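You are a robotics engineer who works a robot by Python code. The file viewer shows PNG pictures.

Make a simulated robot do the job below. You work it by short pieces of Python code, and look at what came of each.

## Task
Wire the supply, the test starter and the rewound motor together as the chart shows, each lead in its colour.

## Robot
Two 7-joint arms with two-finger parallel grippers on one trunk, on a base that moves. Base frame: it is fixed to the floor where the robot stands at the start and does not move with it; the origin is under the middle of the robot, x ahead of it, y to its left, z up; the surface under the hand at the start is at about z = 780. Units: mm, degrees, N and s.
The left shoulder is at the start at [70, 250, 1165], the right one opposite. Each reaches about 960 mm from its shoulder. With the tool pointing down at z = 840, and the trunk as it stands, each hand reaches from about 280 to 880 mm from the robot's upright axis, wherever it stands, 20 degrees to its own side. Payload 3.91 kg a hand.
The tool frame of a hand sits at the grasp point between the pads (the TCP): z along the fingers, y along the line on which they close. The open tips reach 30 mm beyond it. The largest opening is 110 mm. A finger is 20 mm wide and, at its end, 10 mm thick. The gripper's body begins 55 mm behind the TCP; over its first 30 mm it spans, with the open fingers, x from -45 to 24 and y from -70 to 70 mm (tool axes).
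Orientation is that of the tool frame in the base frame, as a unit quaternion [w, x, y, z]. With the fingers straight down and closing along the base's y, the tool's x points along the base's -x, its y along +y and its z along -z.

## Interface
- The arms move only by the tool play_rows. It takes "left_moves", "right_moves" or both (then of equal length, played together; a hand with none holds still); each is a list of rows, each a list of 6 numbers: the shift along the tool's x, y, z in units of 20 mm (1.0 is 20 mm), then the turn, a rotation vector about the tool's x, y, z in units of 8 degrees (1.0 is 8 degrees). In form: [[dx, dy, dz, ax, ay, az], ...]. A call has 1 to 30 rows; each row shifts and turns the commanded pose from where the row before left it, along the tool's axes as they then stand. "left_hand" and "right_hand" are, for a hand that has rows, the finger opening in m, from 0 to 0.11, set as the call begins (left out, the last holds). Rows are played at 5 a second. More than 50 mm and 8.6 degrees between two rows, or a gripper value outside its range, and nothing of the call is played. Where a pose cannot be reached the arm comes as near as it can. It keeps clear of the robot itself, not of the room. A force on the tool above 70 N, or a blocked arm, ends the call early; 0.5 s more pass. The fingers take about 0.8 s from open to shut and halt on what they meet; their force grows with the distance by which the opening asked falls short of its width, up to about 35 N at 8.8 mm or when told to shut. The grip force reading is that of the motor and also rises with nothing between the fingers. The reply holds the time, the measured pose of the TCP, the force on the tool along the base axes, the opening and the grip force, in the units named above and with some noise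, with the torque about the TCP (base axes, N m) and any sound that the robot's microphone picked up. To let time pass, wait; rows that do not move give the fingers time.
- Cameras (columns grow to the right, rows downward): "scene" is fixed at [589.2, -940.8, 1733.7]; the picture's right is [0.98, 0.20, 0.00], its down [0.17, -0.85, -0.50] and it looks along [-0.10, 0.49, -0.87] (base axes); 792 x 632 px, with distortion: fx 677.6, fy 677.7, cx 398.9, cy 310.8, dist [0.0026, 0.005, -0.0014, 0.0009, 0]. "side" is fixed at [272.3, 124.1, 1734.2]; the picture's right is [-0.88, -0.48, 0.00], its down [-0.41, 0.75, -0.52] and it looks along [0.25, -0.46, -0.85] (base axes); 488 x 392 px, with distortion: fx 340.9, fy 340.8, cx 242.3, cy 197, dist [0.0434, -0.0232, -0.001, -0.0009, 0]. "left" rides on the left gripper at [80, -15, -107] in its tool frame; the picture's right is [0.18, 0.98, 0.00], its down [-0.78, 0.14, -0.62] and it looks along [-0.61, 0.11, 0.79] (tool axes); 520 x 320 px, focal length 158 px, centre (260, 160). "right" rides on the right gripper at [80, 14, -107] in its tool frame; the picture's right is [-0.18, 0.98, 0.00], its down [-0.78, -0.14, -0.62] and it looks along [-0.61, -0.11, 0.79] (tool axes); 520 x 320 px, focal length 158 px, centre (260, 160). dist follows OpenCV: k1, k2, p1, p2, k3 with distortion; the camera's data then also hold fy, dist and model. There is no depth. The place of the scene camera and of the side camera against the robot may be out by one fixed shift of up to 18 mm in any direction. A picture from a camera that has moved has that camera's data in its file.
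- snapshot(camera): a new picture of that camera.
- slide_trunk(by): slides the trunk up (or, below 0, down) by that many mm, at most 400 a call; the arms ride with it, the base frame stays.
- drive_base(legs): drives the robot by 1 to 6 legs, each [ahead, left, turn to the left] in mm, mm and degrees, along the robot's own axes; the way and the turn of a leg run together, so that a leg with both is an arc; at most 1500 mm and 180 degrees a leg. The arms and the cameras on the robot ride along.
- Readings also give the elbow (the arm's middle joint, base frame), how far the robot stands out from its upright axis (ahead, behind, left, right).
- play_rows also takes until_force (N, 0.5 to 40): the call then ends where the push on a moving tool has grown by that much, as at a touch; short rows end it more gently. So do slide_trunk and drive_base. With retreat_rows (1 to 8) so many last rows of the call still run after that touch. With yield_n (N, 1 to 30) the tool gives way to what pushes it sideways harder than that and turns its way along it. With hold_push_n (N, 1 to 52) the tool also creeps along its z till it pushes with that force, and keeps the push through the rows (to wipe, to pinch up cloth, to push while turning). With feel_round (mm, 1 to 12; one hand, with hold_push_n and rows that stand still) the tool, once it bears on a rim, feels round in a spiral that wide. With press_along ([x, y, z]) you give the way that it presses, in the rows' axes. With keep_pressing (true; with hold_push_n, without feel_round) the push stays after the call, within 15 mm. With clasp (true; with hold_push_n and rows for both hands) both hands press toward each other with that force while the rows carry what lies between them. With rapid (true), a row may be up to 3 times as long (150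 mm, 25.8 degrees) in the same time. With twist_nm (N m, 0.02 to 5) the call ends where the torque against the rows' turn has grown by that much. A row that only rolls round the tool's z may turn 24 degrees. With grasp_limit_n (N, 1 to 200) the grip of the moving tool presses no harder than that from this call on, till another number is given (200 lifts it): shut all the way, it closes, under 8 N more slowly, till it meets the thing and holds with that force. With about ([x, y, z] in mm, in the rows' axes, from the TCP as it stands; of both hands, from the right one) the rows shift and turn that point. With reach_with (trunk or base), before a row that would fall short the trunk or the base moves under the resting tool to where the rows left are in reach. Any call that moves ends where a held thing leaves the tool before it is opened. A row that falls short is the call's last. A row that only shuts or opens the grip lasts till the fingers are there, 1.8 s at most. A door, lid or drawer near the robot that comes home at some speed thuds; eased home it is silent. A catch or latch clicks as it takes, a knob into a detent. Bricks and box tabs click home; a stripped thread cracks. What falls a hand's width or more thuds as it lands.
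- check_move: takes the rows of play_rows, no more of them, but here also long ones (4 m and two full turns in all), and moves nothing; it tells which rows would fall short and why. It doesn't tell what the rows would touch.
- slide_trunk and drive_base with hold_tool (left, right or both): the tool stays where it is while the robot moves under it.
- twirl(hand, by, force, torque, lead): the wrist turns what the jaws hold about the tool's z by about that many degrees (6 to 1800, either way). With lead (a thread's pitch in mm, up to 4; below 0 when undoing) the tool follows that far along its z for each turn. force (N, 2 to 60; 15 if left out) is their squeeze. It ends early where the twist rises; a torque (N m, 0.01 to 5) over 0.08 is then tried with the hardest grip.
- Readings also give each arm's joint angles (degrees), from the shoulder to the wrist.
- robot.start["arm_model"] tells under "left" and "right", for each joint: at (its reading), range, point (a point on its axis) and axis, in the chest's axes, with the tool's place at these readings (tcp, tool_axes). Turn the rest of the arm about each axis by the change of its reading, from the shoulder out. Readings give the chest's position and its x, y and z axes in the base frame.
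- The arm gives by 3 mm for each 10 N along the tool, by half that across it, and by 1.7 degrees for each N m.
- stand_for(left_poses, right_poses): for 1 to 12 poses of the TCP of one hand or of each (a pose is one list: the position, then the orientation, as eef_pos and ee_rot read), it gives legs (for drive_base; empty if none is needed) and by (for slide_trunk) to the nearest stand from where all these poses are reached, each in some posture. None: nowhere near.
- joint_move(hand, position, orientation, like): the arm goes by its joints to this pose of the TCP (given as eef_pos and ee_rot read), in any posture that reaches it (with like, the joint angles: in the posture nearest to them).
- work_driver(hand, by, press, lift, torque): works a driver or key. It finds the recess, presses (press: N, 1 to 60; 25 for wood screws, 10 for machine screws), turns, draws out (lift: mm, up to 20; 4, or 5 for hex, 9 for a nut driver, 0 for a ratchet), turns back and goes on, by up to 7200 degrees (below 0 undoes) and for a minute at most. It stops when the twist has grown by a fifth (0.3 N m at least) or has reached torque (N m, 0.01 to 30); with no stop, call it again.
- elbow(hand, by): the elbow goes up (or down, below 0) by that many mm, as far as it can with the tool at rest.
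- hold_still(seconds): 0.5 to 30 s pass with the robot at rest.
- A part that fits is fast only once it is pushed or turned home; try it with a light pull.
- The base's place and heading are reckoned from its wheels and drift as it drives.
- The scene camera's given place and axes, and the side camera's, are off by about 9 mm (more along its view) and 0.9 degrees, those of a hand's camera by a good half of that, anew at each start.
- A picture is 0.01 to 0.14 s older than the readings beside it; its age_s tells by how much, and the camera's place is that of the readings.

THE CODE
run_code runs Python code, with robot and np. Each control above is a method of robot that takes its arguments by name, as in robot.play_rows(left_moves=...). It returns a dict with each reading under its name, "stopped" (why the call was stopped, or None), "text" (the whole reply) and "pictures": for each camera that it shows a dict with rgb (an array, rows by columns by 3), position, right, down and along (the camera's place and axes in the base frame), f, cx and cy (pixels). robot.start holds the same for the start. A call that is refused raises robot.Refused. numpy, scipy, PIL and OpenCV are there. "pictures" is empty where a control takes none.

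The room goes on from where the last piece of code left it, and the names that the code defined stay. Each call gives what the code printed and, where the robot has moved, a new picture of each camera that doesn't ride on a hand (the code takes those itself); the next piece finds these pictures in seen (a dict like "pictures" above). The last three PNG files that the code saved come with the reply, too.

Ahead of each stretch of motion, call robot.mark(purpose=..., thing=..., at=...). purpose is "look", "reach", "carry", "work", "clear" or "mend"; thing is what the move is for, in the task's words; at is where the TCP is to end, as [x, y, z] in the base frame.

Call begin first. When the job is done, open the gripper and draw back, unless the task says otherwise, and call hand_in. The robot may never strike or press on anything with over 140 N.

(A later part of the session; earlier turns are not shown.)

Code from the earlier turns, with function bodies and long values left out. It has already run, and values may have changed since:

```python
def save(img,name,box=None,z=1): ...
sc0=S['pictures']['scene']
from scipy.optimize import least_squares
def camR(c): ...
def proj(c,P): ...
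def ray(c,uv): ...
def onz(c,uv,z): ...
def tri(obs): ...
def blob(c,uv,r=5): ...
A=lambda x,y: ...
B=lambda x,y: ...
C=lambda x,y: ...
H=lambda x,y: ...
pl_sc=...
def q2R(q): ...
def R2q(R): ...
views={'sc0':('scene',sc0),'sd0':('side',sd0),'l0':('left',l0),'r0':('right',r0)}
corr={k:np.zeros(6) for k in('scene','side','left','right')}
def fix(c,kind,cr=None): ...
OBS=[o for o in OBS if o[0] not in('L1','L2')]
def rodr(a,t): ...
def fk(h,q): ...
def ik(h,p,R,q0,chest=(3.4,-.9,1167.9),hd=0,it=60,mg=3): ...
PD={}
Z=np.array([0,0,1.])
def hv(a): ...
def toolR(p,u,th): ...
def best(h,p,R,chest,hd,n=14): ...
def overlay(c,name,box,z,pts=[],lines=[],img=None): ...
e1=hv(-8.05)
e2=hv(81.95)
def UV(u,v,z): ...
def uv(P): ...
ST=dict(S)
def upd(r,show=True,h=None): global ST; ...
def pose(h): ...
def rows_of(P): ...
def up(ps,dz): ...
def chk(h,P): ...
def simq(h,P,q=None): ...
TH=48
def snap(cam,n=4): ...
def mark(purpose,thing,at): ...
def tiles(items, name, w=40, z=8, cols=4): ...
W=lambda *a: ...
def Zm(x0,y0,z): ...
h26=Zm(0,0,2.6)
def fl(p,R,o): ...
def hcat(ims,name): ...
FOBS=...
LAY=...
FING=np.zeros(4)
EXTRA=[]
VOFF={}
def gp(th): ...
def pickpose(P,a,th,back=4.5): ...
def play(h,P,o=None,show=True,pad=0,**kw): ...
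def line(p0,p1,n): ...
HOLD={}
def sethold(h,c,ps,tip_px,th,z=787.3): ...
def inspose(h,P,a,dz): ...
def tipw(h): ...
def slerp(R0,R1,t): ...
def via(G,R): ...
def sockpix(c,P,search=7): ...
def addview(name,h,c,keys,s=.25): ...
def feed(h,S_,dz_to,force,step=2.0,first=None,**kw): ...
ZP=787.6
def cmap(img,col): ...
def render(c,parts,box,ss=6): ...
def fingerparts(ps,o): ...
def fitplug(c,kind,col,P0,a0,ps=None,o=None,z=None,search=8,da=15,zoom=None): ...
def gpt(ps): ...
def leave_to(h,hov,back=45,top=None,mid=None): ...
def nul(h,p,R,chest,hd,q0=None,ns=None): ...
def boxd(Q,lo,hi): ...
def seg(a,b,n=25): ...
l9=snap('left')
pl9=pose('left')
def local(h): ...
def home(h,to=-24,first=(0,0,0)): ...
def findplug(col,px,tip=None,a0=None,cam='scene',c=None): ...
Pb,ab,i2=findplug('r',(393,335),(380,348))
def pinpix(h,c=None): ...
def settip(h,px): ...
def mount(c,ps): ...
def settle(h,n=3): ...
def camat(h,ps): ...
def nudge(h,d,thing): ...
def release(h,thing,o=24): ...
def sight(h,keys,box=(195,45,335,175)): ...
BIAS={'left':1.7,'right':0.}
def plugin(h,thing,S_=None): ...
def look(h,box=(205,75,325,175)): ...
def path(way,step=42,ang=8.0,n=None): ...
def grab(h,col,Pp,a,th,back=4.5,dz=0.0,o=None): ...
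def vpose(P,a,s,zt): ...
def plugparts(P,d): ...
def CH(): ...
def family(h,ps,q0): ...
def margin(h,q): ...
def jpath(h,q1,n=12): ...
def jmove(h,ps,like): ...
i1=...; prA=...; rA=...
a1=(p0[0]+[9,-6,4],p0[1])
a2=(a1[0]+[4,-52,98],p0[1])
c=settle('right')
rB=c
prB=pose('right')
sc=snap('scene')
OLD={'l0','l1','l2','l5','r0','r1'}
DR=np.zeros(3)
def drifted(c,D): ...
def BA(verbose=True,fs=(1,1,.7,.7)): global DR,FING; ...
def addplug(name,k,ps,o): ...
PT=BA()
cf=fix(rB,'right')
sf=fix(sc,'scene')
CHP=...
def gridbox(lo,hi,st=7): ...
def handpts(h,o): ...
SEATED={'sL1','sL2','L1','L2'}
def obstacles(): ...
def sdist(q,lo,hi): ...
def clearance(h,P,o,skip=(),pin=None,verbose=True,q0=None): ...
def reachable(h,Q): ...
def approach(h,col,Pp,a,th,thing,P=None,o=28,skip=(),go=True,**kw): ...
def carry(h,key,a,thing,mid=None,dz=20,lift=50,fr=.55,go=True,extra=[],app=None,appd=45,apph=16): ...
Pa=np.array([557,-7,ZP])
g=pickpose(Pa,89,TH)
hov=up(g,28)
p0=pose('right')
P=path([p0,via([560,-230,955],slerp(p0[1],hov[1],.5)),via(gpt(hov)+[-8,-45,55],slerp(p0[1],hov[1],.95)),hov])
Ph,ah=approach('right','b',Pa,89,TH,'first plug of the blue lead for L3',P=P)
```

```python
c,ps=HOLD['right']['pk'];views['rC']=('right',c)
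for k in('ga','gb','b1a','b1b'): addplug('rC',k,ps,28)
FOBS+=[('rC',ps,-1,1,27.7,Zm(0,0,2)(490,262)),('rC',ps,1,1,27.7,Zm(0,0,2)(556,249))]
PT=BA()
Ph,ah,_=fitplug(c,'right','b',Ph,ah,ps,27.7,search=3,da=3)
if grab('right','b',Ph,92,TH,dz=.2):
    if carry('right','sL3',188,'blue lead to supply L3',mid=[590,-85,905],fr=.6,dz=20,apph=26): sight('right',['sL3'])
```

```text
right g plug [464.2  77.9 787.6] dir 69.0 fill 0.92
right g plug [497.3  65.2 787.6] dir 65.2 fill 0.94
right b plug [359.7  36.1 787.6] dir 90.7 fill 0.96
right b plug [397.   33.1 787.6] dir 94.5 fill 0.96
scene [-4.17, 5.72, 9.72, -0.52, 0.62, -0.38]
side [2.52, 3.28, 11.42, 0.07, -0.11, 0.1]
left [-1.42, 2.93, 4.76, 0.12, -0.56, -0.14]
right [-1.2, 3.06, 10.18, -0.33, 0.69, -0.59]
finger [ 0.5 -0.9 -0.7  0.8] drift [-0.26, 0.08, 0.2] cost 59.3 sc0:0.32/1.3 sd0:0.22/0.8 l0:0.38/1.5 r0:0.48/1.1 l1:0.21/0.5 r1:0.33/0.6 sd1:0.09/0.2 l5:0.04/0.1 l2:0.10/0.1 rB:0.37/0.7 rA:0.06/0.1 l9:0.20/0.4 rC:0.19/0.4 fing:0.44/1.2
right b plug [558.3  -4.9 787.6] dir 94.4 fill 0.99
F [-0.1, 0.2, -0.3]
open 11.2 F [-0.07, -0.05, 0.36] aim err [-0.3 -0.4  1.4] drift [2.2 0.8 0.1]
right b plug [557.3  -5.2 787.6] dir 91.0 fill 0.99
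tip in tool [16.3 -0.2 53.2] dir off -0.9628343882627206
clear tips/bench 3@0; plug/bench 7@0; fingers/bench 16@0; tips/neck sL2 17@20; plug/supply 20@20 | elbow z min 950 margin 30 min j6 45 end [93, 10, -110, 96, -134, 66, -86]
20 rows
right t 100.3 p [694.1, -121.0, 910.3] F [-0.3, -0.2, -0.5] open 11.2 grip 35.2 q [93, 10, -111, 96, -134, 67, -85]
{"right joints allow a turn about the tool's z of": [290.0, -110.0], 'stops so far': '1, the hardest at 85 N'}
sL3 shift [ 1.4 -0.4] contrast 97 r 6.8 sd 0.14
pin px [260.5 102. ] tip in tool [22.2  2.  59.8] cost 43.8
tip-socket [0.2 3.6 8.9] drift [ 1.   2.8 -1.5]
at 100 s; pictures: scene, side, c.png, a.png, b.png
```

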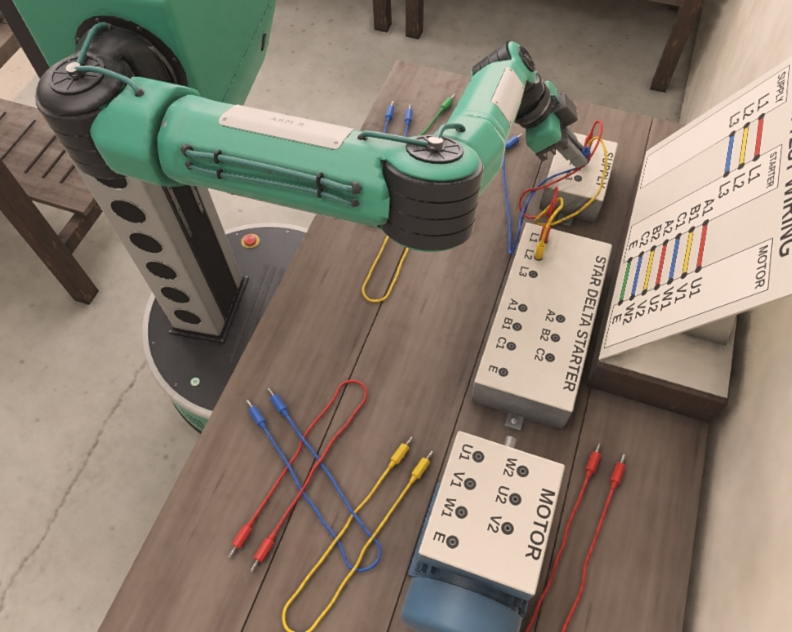

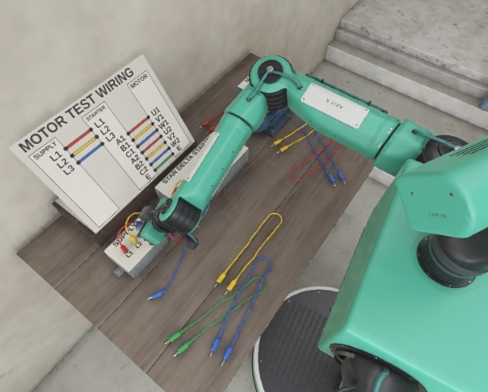

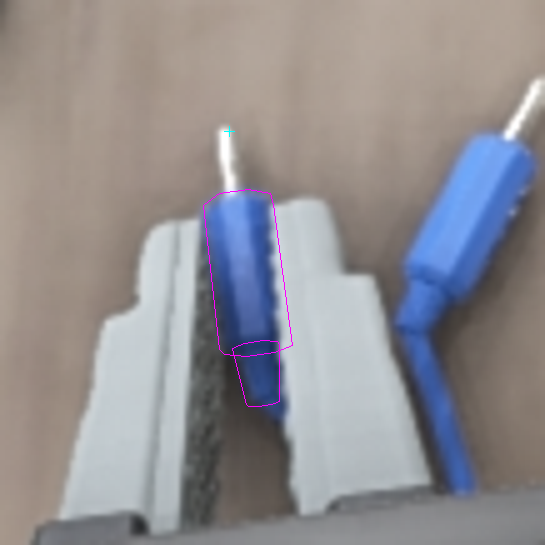

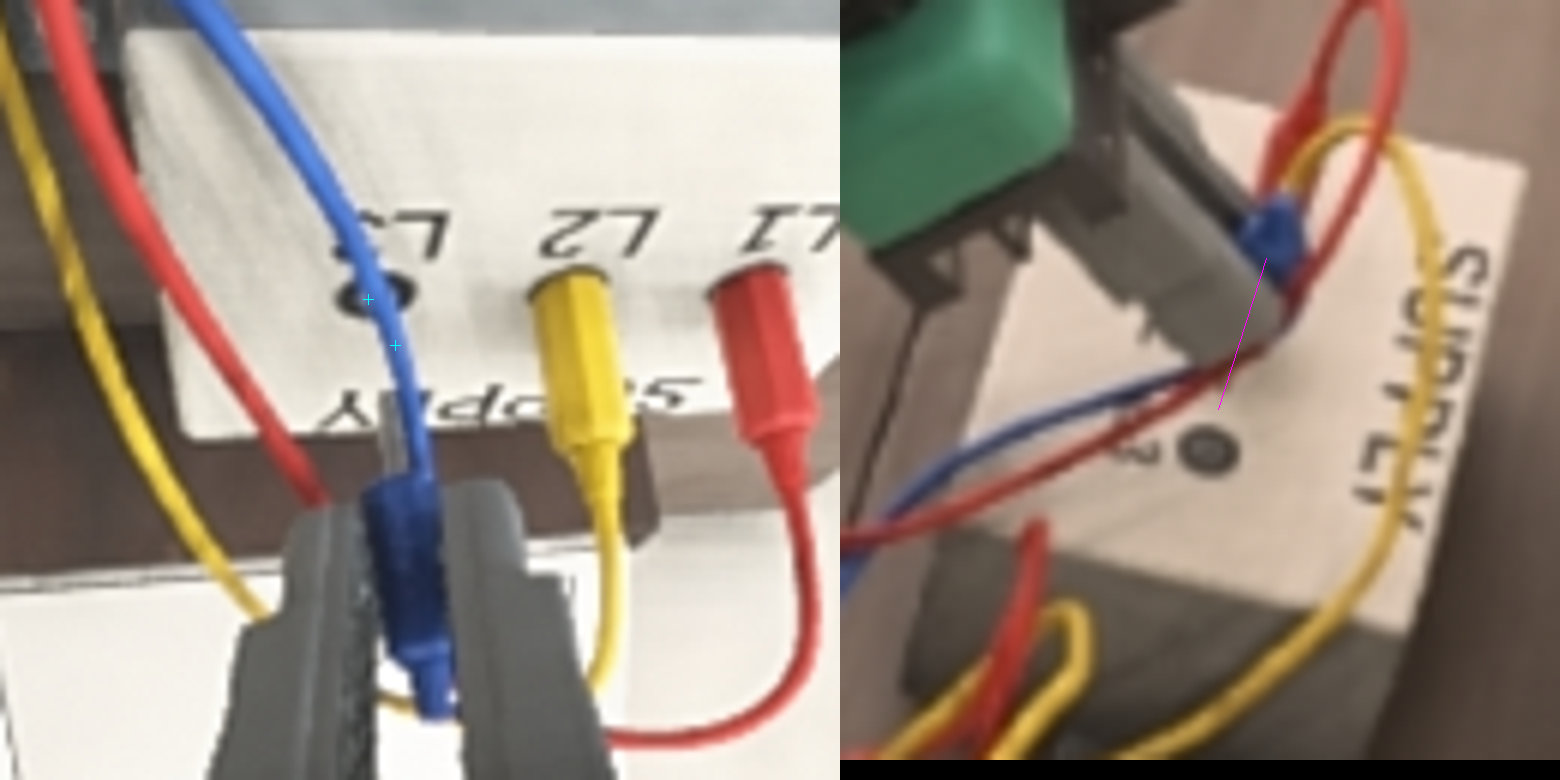

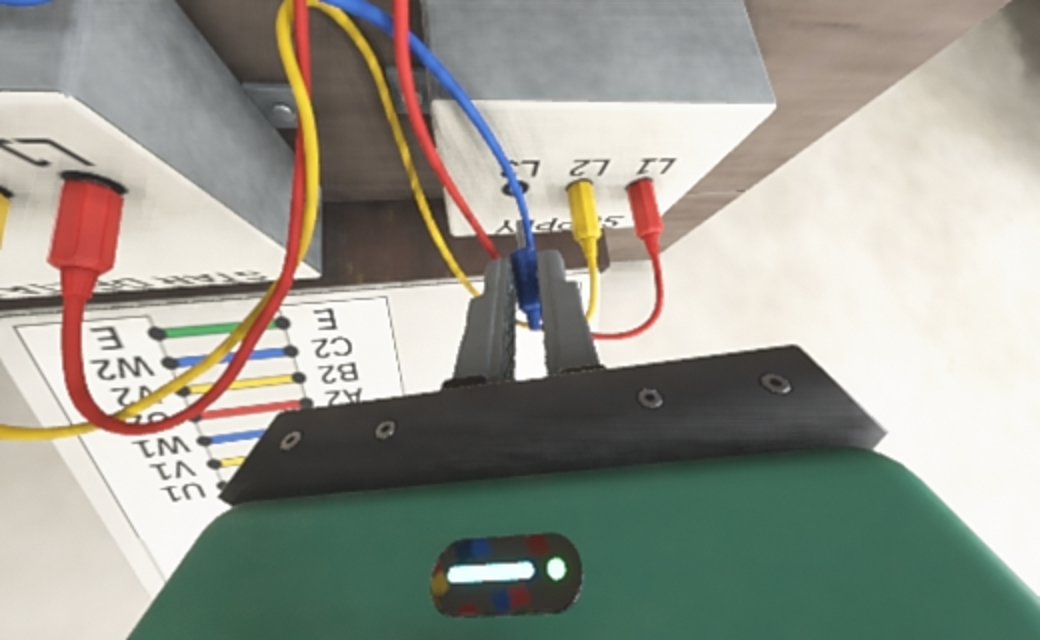

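```python
H_=HOLD['right'];H_['tip']=H_['tip0'].copy();c=H_['hov'];cf=fix(c,'right');sc=snap('scene',6);sf=fix(sc,'scene');sd=snap('side',6)
print('tip px',proj(cf,tipw('right')),tipw('right')-PT['sL3'])
u=proj(sf,PT['sL3'])[0].astype(int);zs=Zm(u[0]-45-105,u[1]-55,8);zh=Zm(195,45,6)
hp=[zh(*x) for x in((424,470),(408,390),(378,300),(340,215),(290,135),(240,65),(190,0))]
sp=np.array([zs(*x) for x in((1295,300),(1285,330),(1230,362),(1180,380),(1100,402),(1020,428),(950,460),(900,505),(860,550))])
sp=np.vstack([seg(a_,b_,20) for a_,b_ in zip(sp[:-1],sp[1:])])
for x in hp:
    b_=min((tri([(cf,x),(sf,y)]) for y in sp),key=lambda t:np.abs(t[1]).sum());print(uv(b_[0])-uv(PT['sL3']),np.abs(b_[1]).sum().round(1))
T=tipw('right')
hcat([overlay(sf,None,(505,125,615,245),7,lines=[[T,T+Z*45]]),overlay(fix(sd,'side'),None,(110,195,200,285),9,lines=[[T,T+Z*45]])],'a.png');save(c,'b.png',(230,70,300,180),10)
```

```text
tip px [[259.7 110.4]] [ 0.5  1.7 17.7]
[ 5.4  6.8 28.9] 0.3
[-4.7  3.6 19.6] 0.1
[-19.   -2.1  13. ] 0.0
[-31.3  -8.1   8.5] 0.2
[-41.5 -14.7   5.4] 0.4
[-49.  -20.4   2.7] 0.2
[-53.8 -25.3  -0.7] 0.3
at 100 s; pictures: a.png, b.png
```

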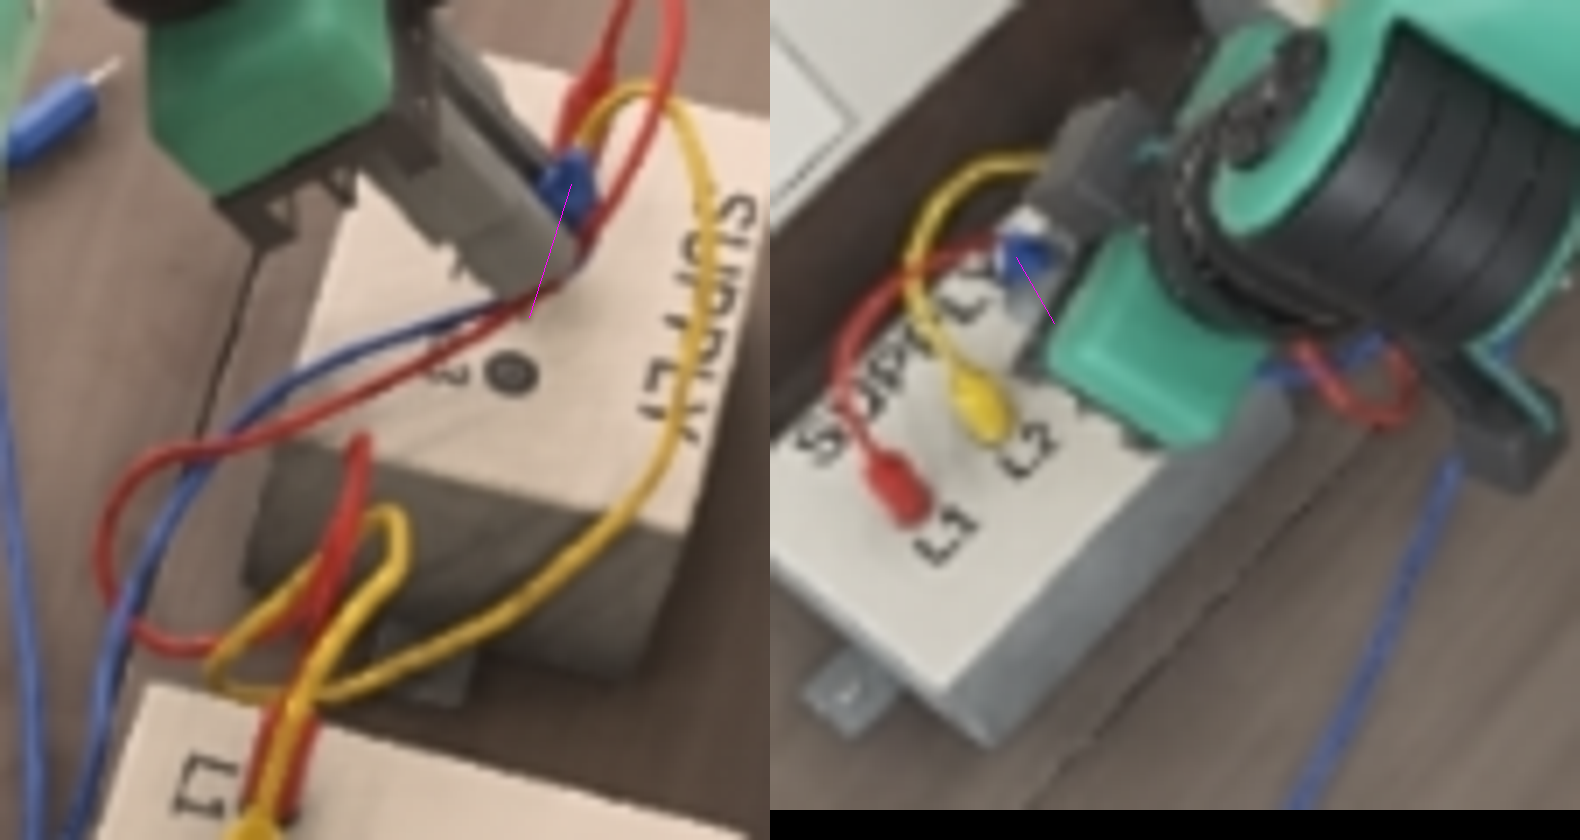

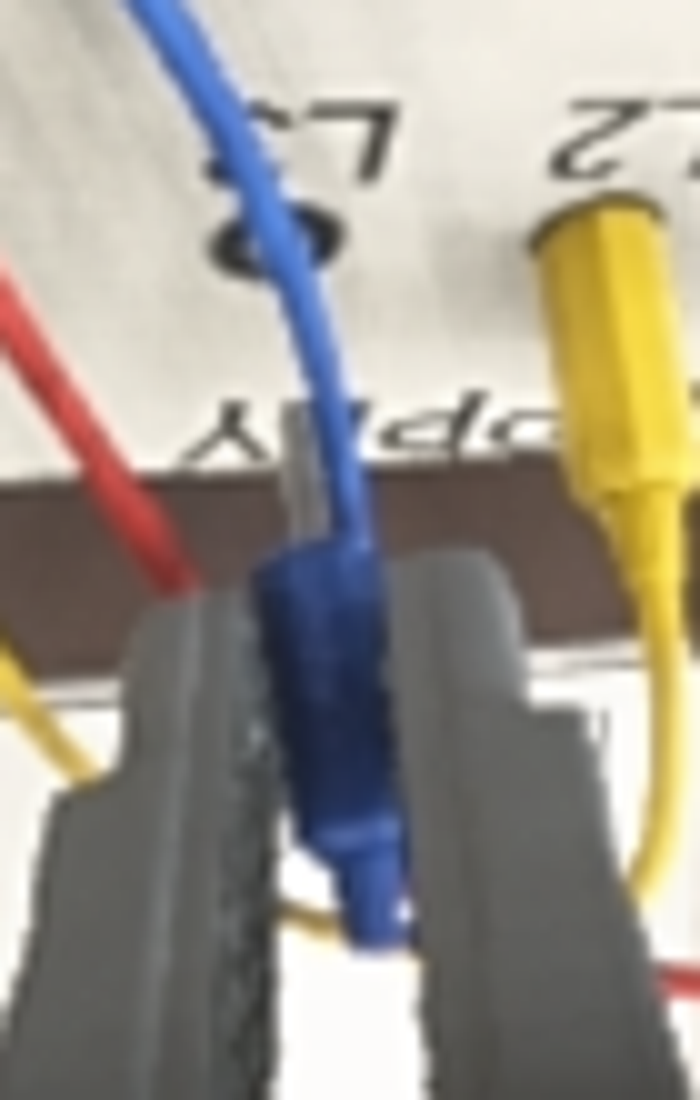

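```python
p0=pose('right');t1=inspose('right',PT['sL3']+e2*10-e1*6,166,62)
P=path([p0,t1],step=20)
if clearance('right',P,12,pin=1) and reachable('right',P):
    mark('mend','blue cable, clear of its own pin',t1[0]);play('right',P)
c=settle('right');sc=snap('scene');T=tipw('right')
hcat([overlay(fix(c,'right'),None,(190,20,330,190),5,pts=[PT['sL3'],T]),overlay(sf,None,(505,105,615,245),6,lines=[[T,T+Z*45]],img=sc['rgb'])],'a.png')
```

```text
clear tips/neck sL2 14@0; plug/supply 18@0; tips/plug sL2 18@0; plug/plug sL2 23@2; plug/neck sL2 23@3 | elbow z min 1178 margin 25 min j6 66 end [95, 2, -106, 89, -126, 84, -73]
right t 101.9 p [690.7, -101.8, 952.8] F [0.3, 1.3, -0.5] open 11.2 grip 35.1 q [95, 2, -106, 91, -126, 84, -72]
{"right joints allow a turn about the tool's z of": [270.0, -110.0], 'stops so far': '1, the hardest at 85 N'}
at 103 s; pictures: scene, side, a.png
```

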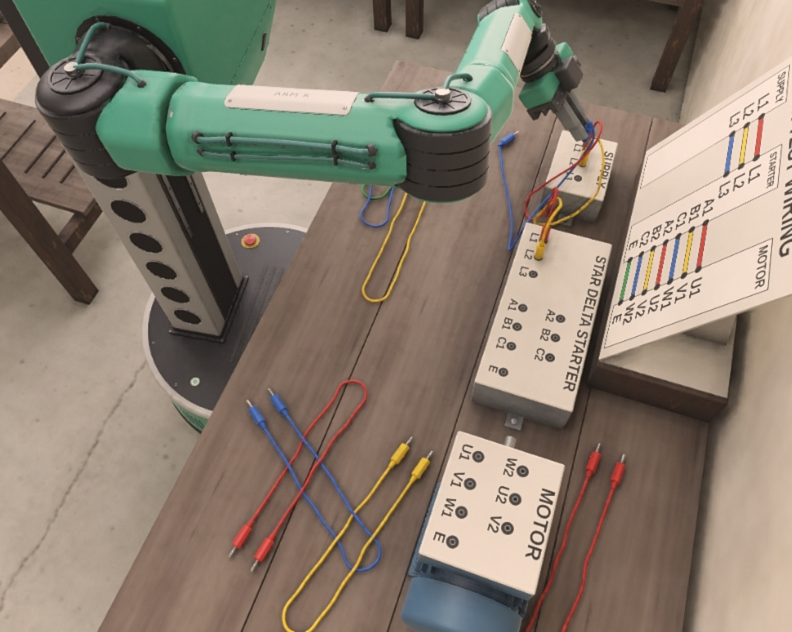

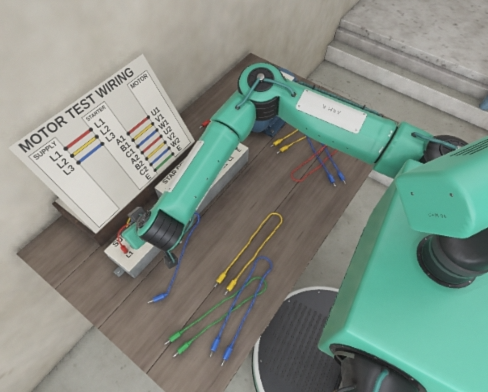

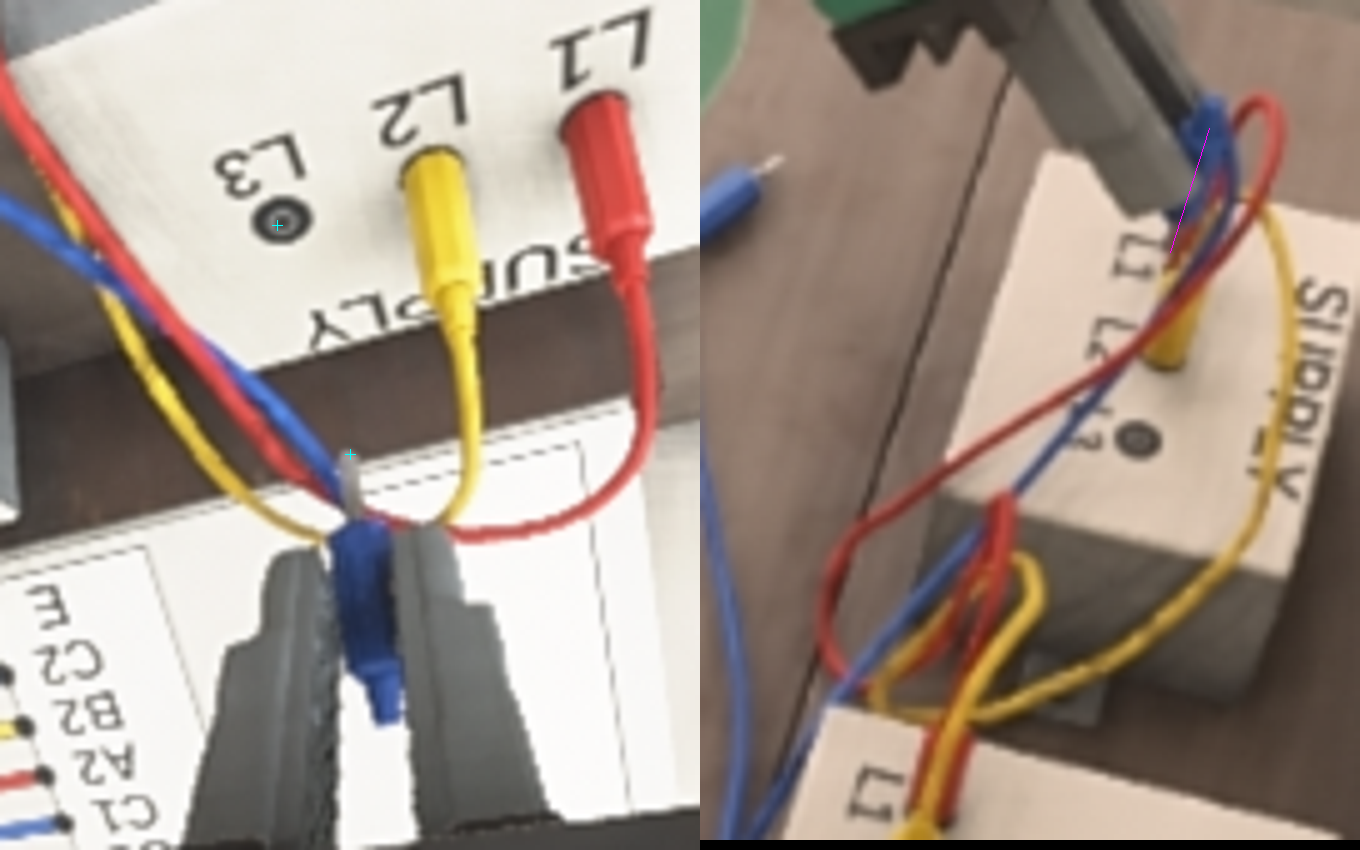

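```python
rD=c;p0=pose('right');t1=inspose('right',PT['sL3'],172,13);HOLD['right']['a']=172
P=path([p0,inspose('right',PT['sL3']+e2*3-e1*6,170,32),t1],step=20)
if clearance('right',P,12,pin=1) and reachable('right',P):
    mark('carry','blue lead to supply L3',inspose('right',PT['sL3'],172,-15.5)[0]);play('right',P)
sight('right',['sL3'])
```

```text
clear plug/supply 13@6; tips/plug sL2 13@6; tips/neck sL2 14@5; fingers/neck sL2 22@6; plug/plug sL2 24@3 | elbow z min 1169 margin 25 min j6 77 end [92, 5, -110, 91, -131, 77, -74]
right t 104.1 p [695.5, -115.3, 903.4] F [-0.6, -0.5, -0.2] open 11.2 grip 34.9 q [92, 5, -110, 91, -131, 78, -74]
{"right joints allow a turn about the tool's z of": [270.0, -110.0], 'stops so far': '1, the hardest at 85 N'}
sL3 shift [0.8 0.7] contrast 114 r 6.8 sd 0.10
pin px [264.1 108.4] tip in tool [17.1  4.6 54.1] cost 45.5
tip-socket [ 1.3  2.8 12.6] drift [-0.1  0.1  1.6]
at 104 s; pictures: scene, side, a.png, b.png
```

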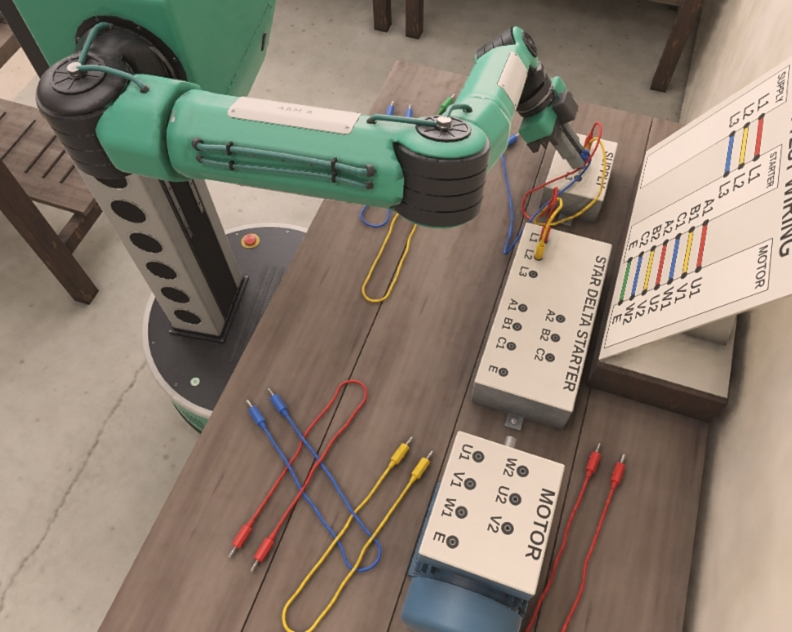

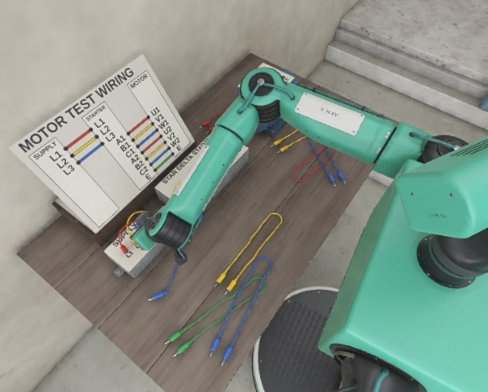

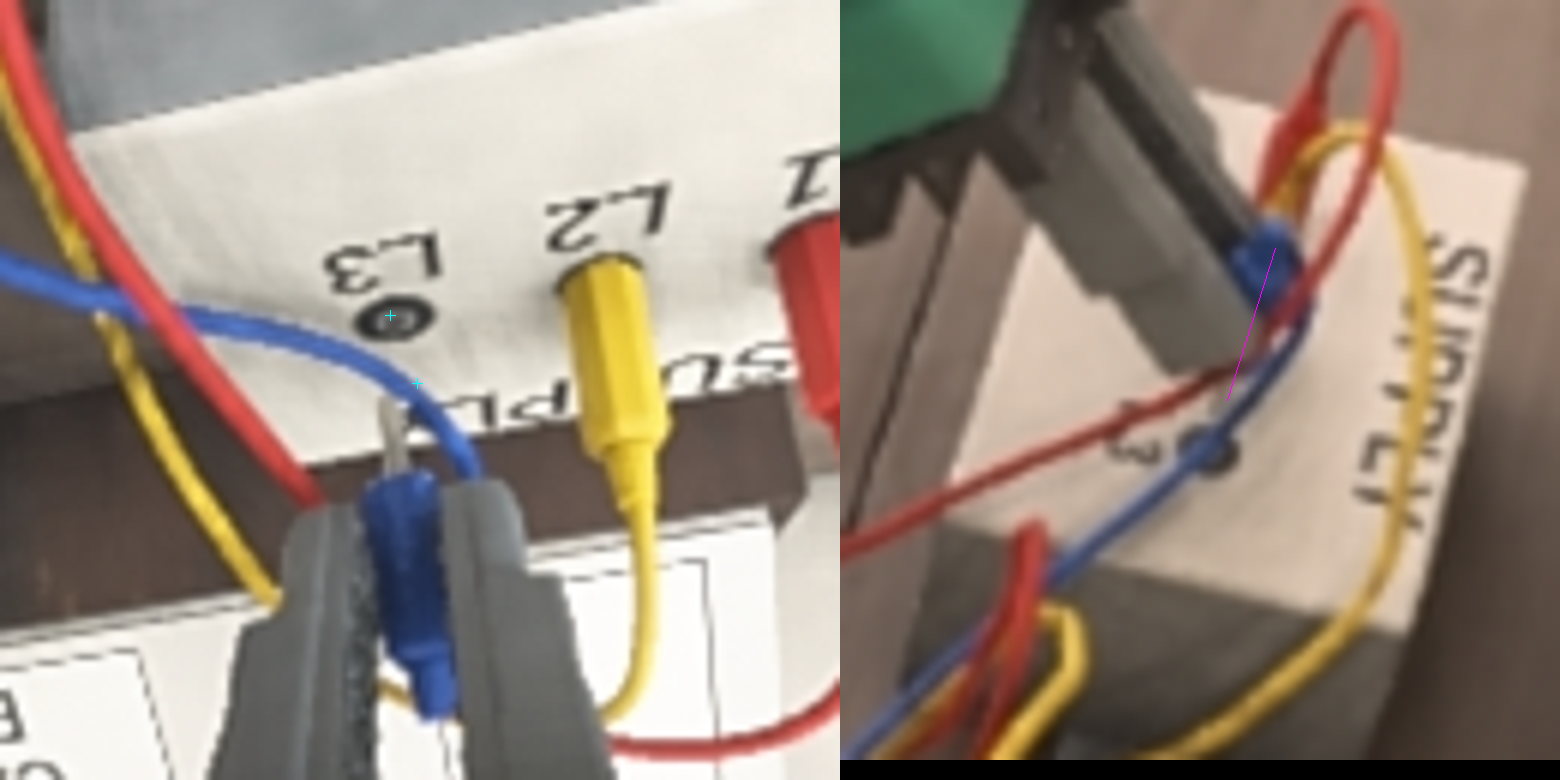

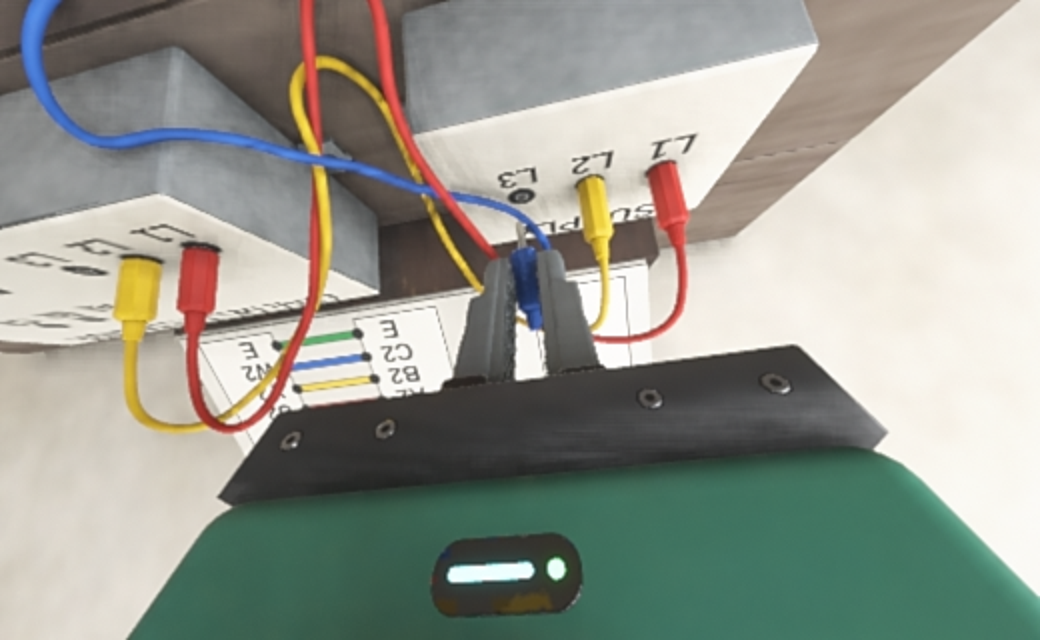

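```python
H_=HOLD['right'];settip('right',zh(388,397));cf=fix(H_['hov'],'right')
def course(hp,sp,key):
    sp=np.array(sp);sp=np.vstack([seg(a_,b_,20) for a_,b_ in zip(sp[:-1],sp[1:])])
    for x in hp:
        b_=min((tri([(cf,x),(sf,y)]) for y in sp),key=lambda t:np.abs(t[1]).sum());print(uv(b_[0])-uv(PT[key]),np.abs(b_[1]).sum().round(1))
course([zh(*x) for x in((470,470),(440,420),(400,385),(340,350),(270,328),(200,315))],[zs(*x) for x in((1295,280),(1305,315),(1285,355),(1245,405),(1205,450),(1130,510),(1060,575))],'sL3')
def plugin(h,thing,S_=None,stop=False):
    H_=HOLD[h];a=H_['a'];S_=(local(h) if S_ is None else S_)+hv(a)*BIAS[h];H_['S']=S_
    mark('work',thing,inspose(h,S_,a,-15.5)[0])
    r=play(h,path([pose(h),inspose(h,S_,a,5.5)],step=14),show=False)
    if r['stopped']:print(r['stopped']);return False
    c=settle(h);cf=fix(c,h);H_['low']=c;e=[]
    for k in H_['M']:
        if np.linalg.norm(PT[k]-PT[H_['key']])>110: continue
        Q=PT[k]+S_-hv(a)*BIAS[h]-PT[H_['key']];u,q,rad,sd_=sockpix(cf,Q,3)
        if q>30 and sd_<.35: e.append((u-proj(cf,Q)[0])[0]*.85)
    print('above',tipw(h)-S_,'side shift',np.array(e))
    if e: S_=H_['S']=S_+pose(h)[1][:,1]*np.clip(np.median(e),-2,2)
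    r=feed(h,S_,-8.5 if not stop else -5,4.5,step=2.6,show=False);d=(tipw(h)-S_)[2];F=np.array(r[h+'_ft_force']);print('F',F,r['stopped'] and r['stopped'][:30])
    if stop: return None
    if d>-3.5: print('NOT IN');return False
    ok=home(h,first=np.clip(F*[.3,.3,0],-1.2,1.2))
    if ok: SEATED.add(H_['key'])
    return ok
BIAS['right']=0.6
plugin('right','push blue plug into supply L3',stop=True);look('right')
```

```text
tip [16.2 -0.5 53.1]
[ 9.7  9.3 25.4] 0.2
[ 6.6  5.6 16.9] 0.2
[ 2.9 -0.2 11. ] 0.2
[-2.4 -8.9  5.8] 0.2
[ -8.6 -18.6   3.8] 0.6
[-14.1 -28.4   2.5] 0.2
socket offset [1.5 0.4 0.1] res 0.04
above [-1.5  0.7  5.5] side shift [0.4]
tip-socket [-0.  -1.6 -3.9]
F [0.1 3.3 1.2] None
at 107 s; pictures: scene, side, a.png
```

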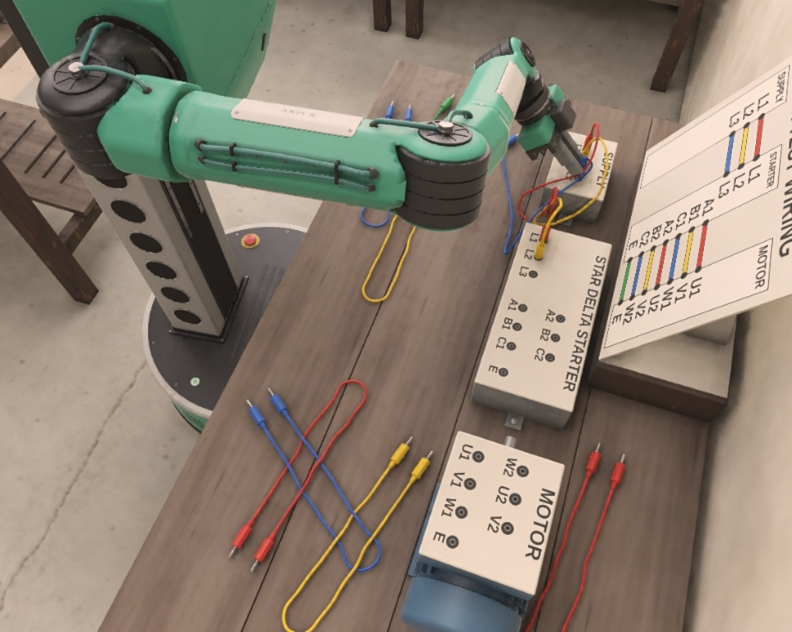

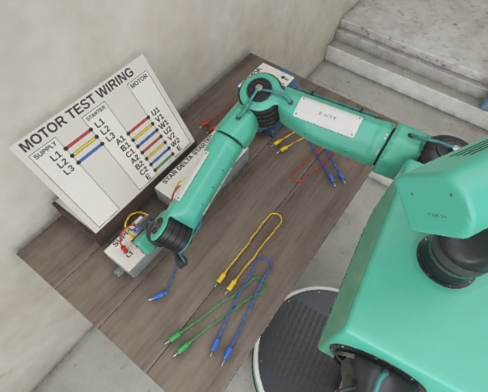

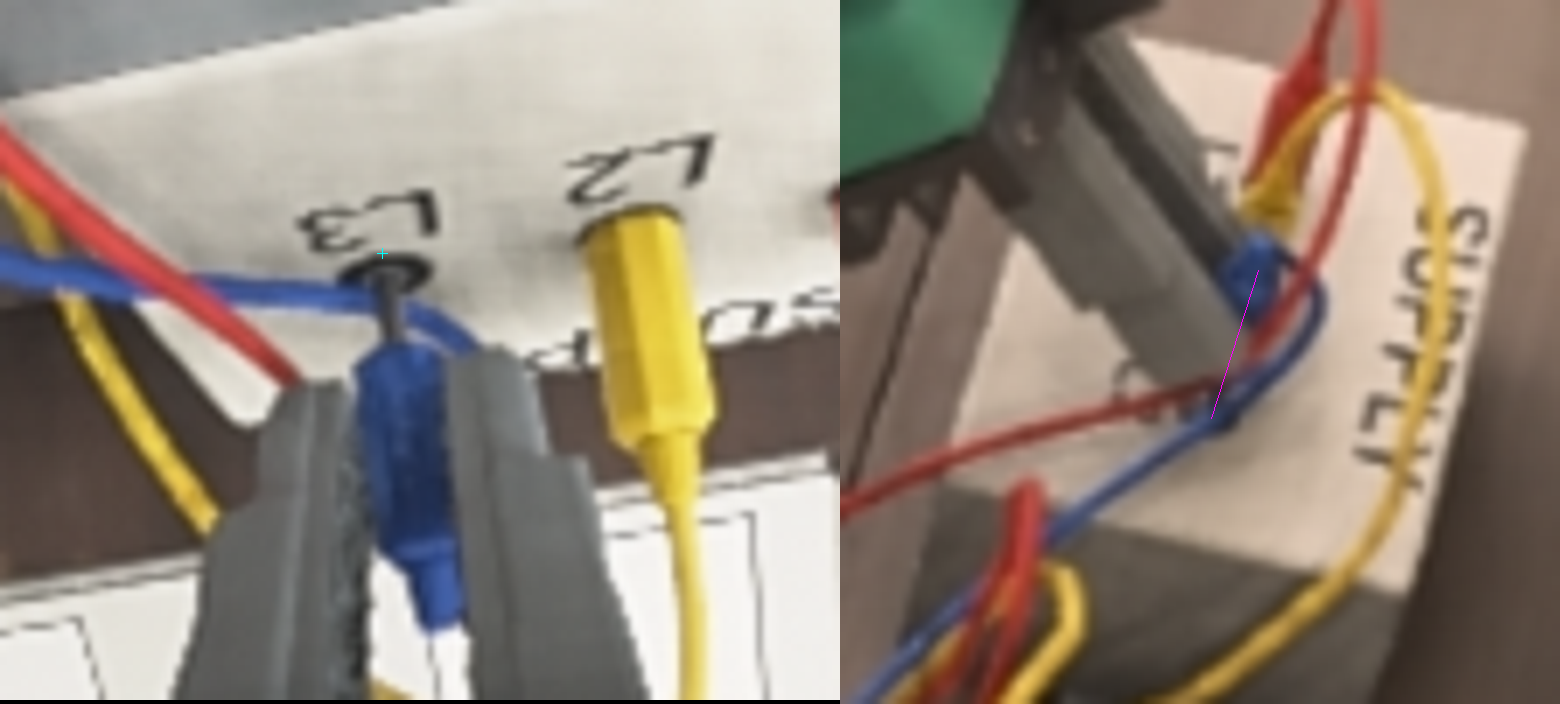

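```python
p0=pose('right');T0=tipw('right');print(T0-HOLD['right']['S']);d=(e1*.8-e2*.6)*21
a1=up(p0,4.3);a2=(a1[0]+d,a1[1])
mark('mend','push the blue cable away from supply L3',a2[0])
P=[p0,a1]+line(a1,a2,5)[1:]+line(a2,up(a1,1.2),4)[1:]
r=play('right',P,until_force=9);look('right');print(tipw('right')-T0)
```

```text
[ 0.4 -0.2 -3. ]
right t 109.0 p [696.6, -113.3, 891.7] F [0.0, -0.4, 0.8] open 11.2 grip 34.8 q [91, 4, -111, 90, -133, 77, -73]
{"right joints allow a turn about the tool's z of": [270.0, -120.0], 'stops so far': '1, the hardest at 85 N'}
[ 2.1 -0.3  2.5]
at 109 s; pictures: scene, side, a.png
```

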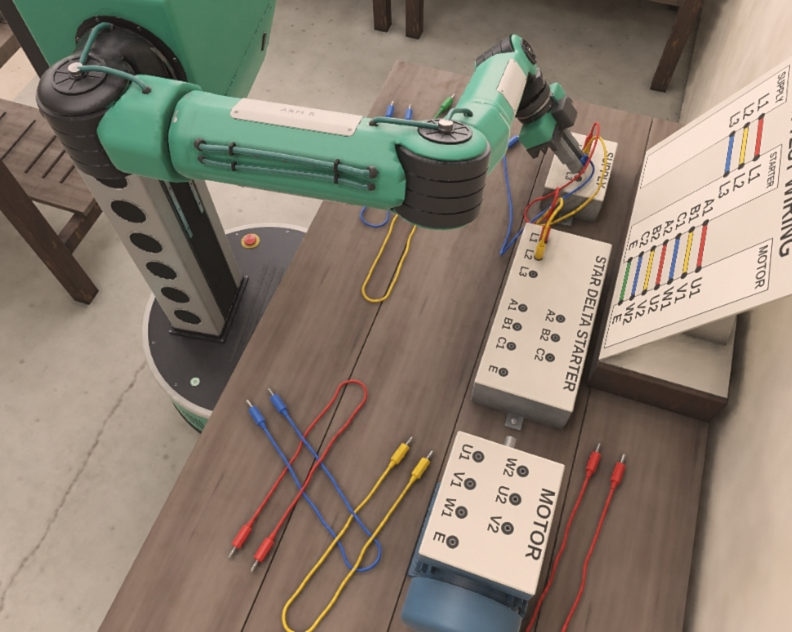

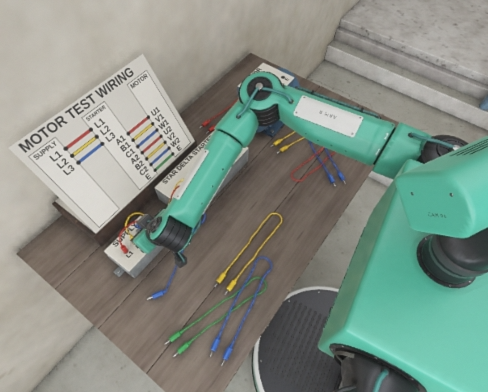

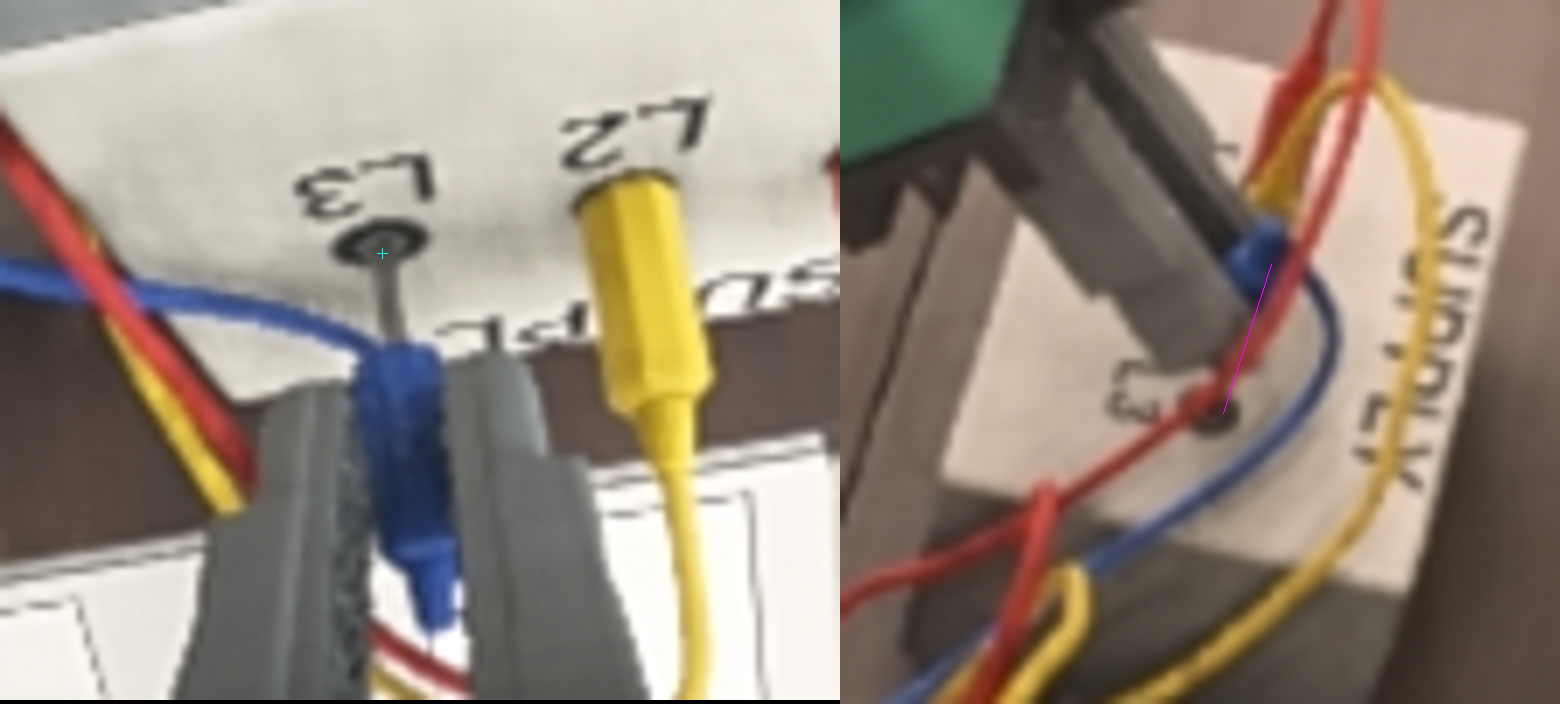

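```python
S_=HOLD['right']['S']=np.r_[T0[:2]+[-.2,.4],HOLD['right']['S'][2]]
mark('work','push blue plug into supply L3',inspose('right',S_,172,-15.5)[0])
p0=pose('right');d=np.r_[(S_-tipw('right'))[:2],0]
r=play('right',[p0,(p0[0]+d+Z*.5,p0[1])]+[(p0[0]+d-Z*z,p0[1]) for z in(1.5,4,6.5,8.5)],until_force=4.5);e=tipw('right')-S_;print(e)
if e[2]<-3.5:
    if home('right',first=np.clip(np.array(r['right_ft_force'])*[.3,.3,0],-1.2,1.2)):SEATED.add('sL3')
look('right')
```

```text
right t 111.0 p [696.4, -113.6, 885.5] F [2.7, 1.3, -0.5] open 11.2 grip 34.8 q [90, 4, -111, 90, -134, 77, -73]
STOPPED: stopped in row 5 (right hand): the force on the tool changed by as much as was asked; the commanded pose now lies on the row's line, as far along as the tool got
{"right joints allow a turn about the tool's z of": [270.0, -120.0], 'stops so far': '1, the hardest at 85 N', 'stopped in row 5 (right hand)': "the force on the tool changed by as much as was asked; the commanded pose now lies on the row's line, as far along as the tool got"}
[ 1.1 -1.2 -5.2]
tip-socket [  0.4  -1.7 -16.1]
F [-0.2, -2.7, 19.6] heard snap None
pull [0.34, -2.31, -0.08] tip-socket [  0.8  -0.8 -17.3] heard None
at 113 s; pictures: scene, side, a.png
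```

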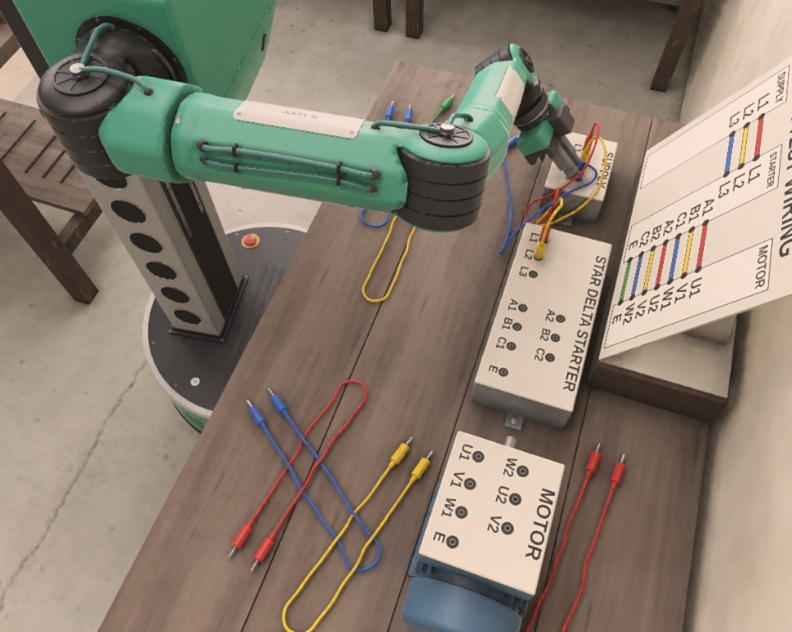

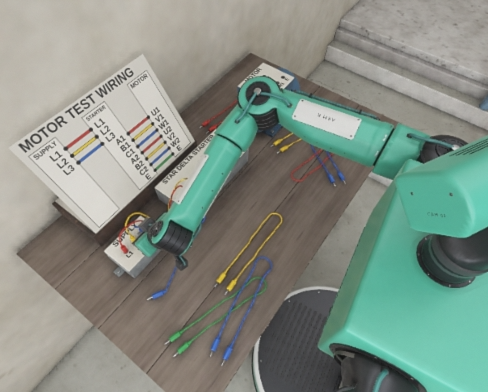

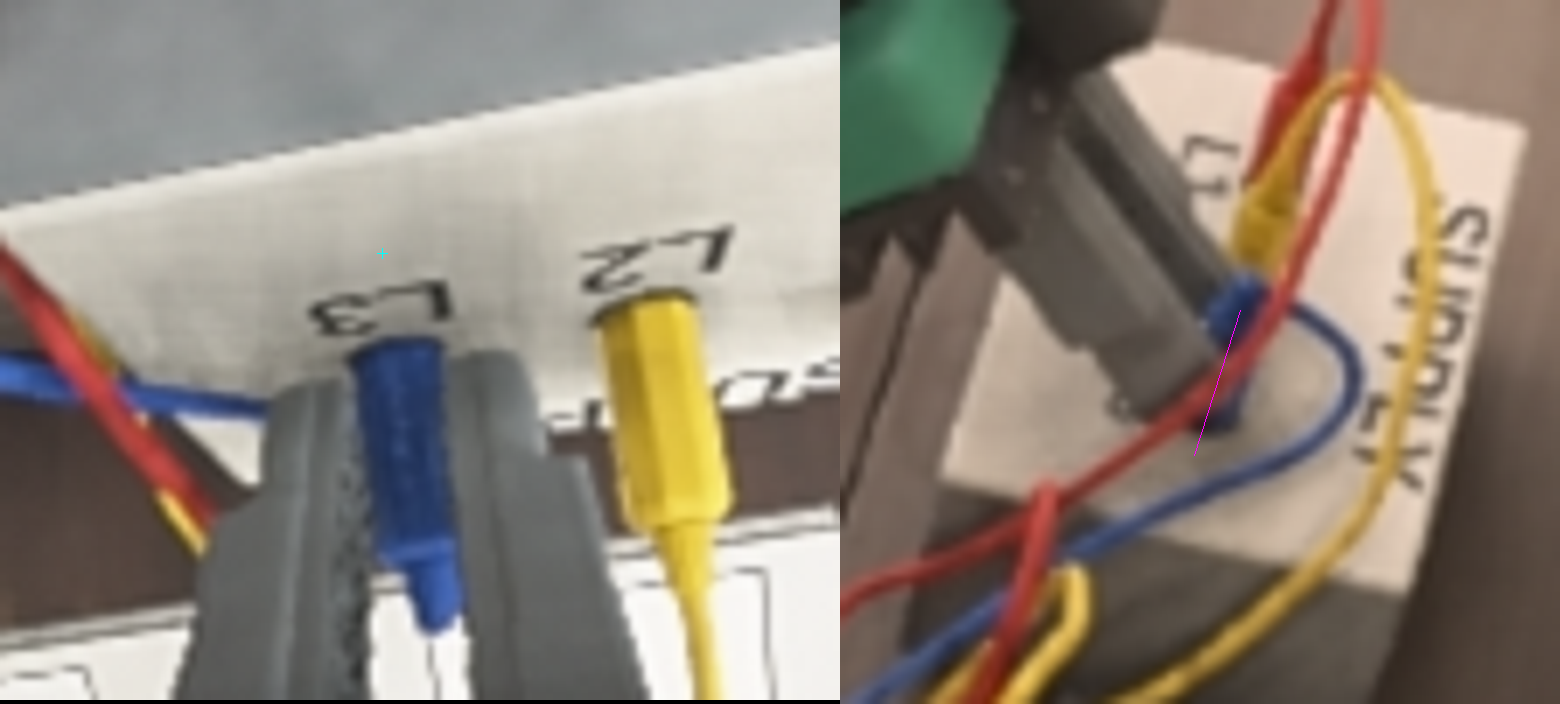

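```python
c,ps=HOLD['right']['pk'];sd=snap('side');
Pb,ab,i1=findplug('b',(156,296),(147,300),cam='side',c=sd);i1.save('c.png')
release('right','blue plug in supply L3',22)
Ph,ah=approach('right','b',Pb,ab,TH,'second plug of the blue lead for L3',back=55,mid=[590,-70,925])
```

```text
Traceback (most recent call last):
  File "code62", line 2, in <module>
    c,ps=HOLD['right']['pk'];sd=snap('side');
         ~~~~~~~~~~~~~^^^^^^
KeyError: 'pk'
at 113 s; pictures: none, as the robot has not moved
```

```python
sd=snap('side')
Pb,ab,i1=findplug('b',(156,296),(147,300),cam='side',c=sd);i1.save('c.png')
if np.linalg.norm(Pb[:2]-[612,-8])<20 and 35<ab<80:
    release('right','blue plug in supply L3',22)
    Ph,ah=approach('right','b',Pb,ab,TH,'second plug of the blue lead for L3',back=55,mid=[590,-70,925])
```

```text
side b plug [597.6  -1.5 787.6] dir 55.8 fill 0.98
open 22.5 [-0.4, 0.9, -0.6] None
clear tips/bench 1@23; tips/plug sL2 1@0; fingers/neck sL2 7@0; tips/neck sL2 4@0; tips/plug sL3 5@0 | elbow z min 897 margin 13 min j6 54 end [47, 12, -76, 98, -151, 54, 27]
22 rows
right t 118.8 p [587.4, -21.7, 836.3] F [0.8, 0.7, -0.4] open 28.5 grip 0.1 q [49, 12, -74, 101, -150, 57, 27]
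{"right joints allow a turn about the tool's z of": [110.0, -270.0], 'stops so far': '1, the hardest at 85 N'}
right b plug [598.6  -0.2 787.6] dir 53.8 fill 0.99
hand minus scene [1.  1.3 0. ] -2.0394723142297337 drift [ 0.9  2.2 -0.3] aim err [ 2.  -1.4 -1.4]
at 119 s; pictures: scene, side, c.png, a.png, b.png
```

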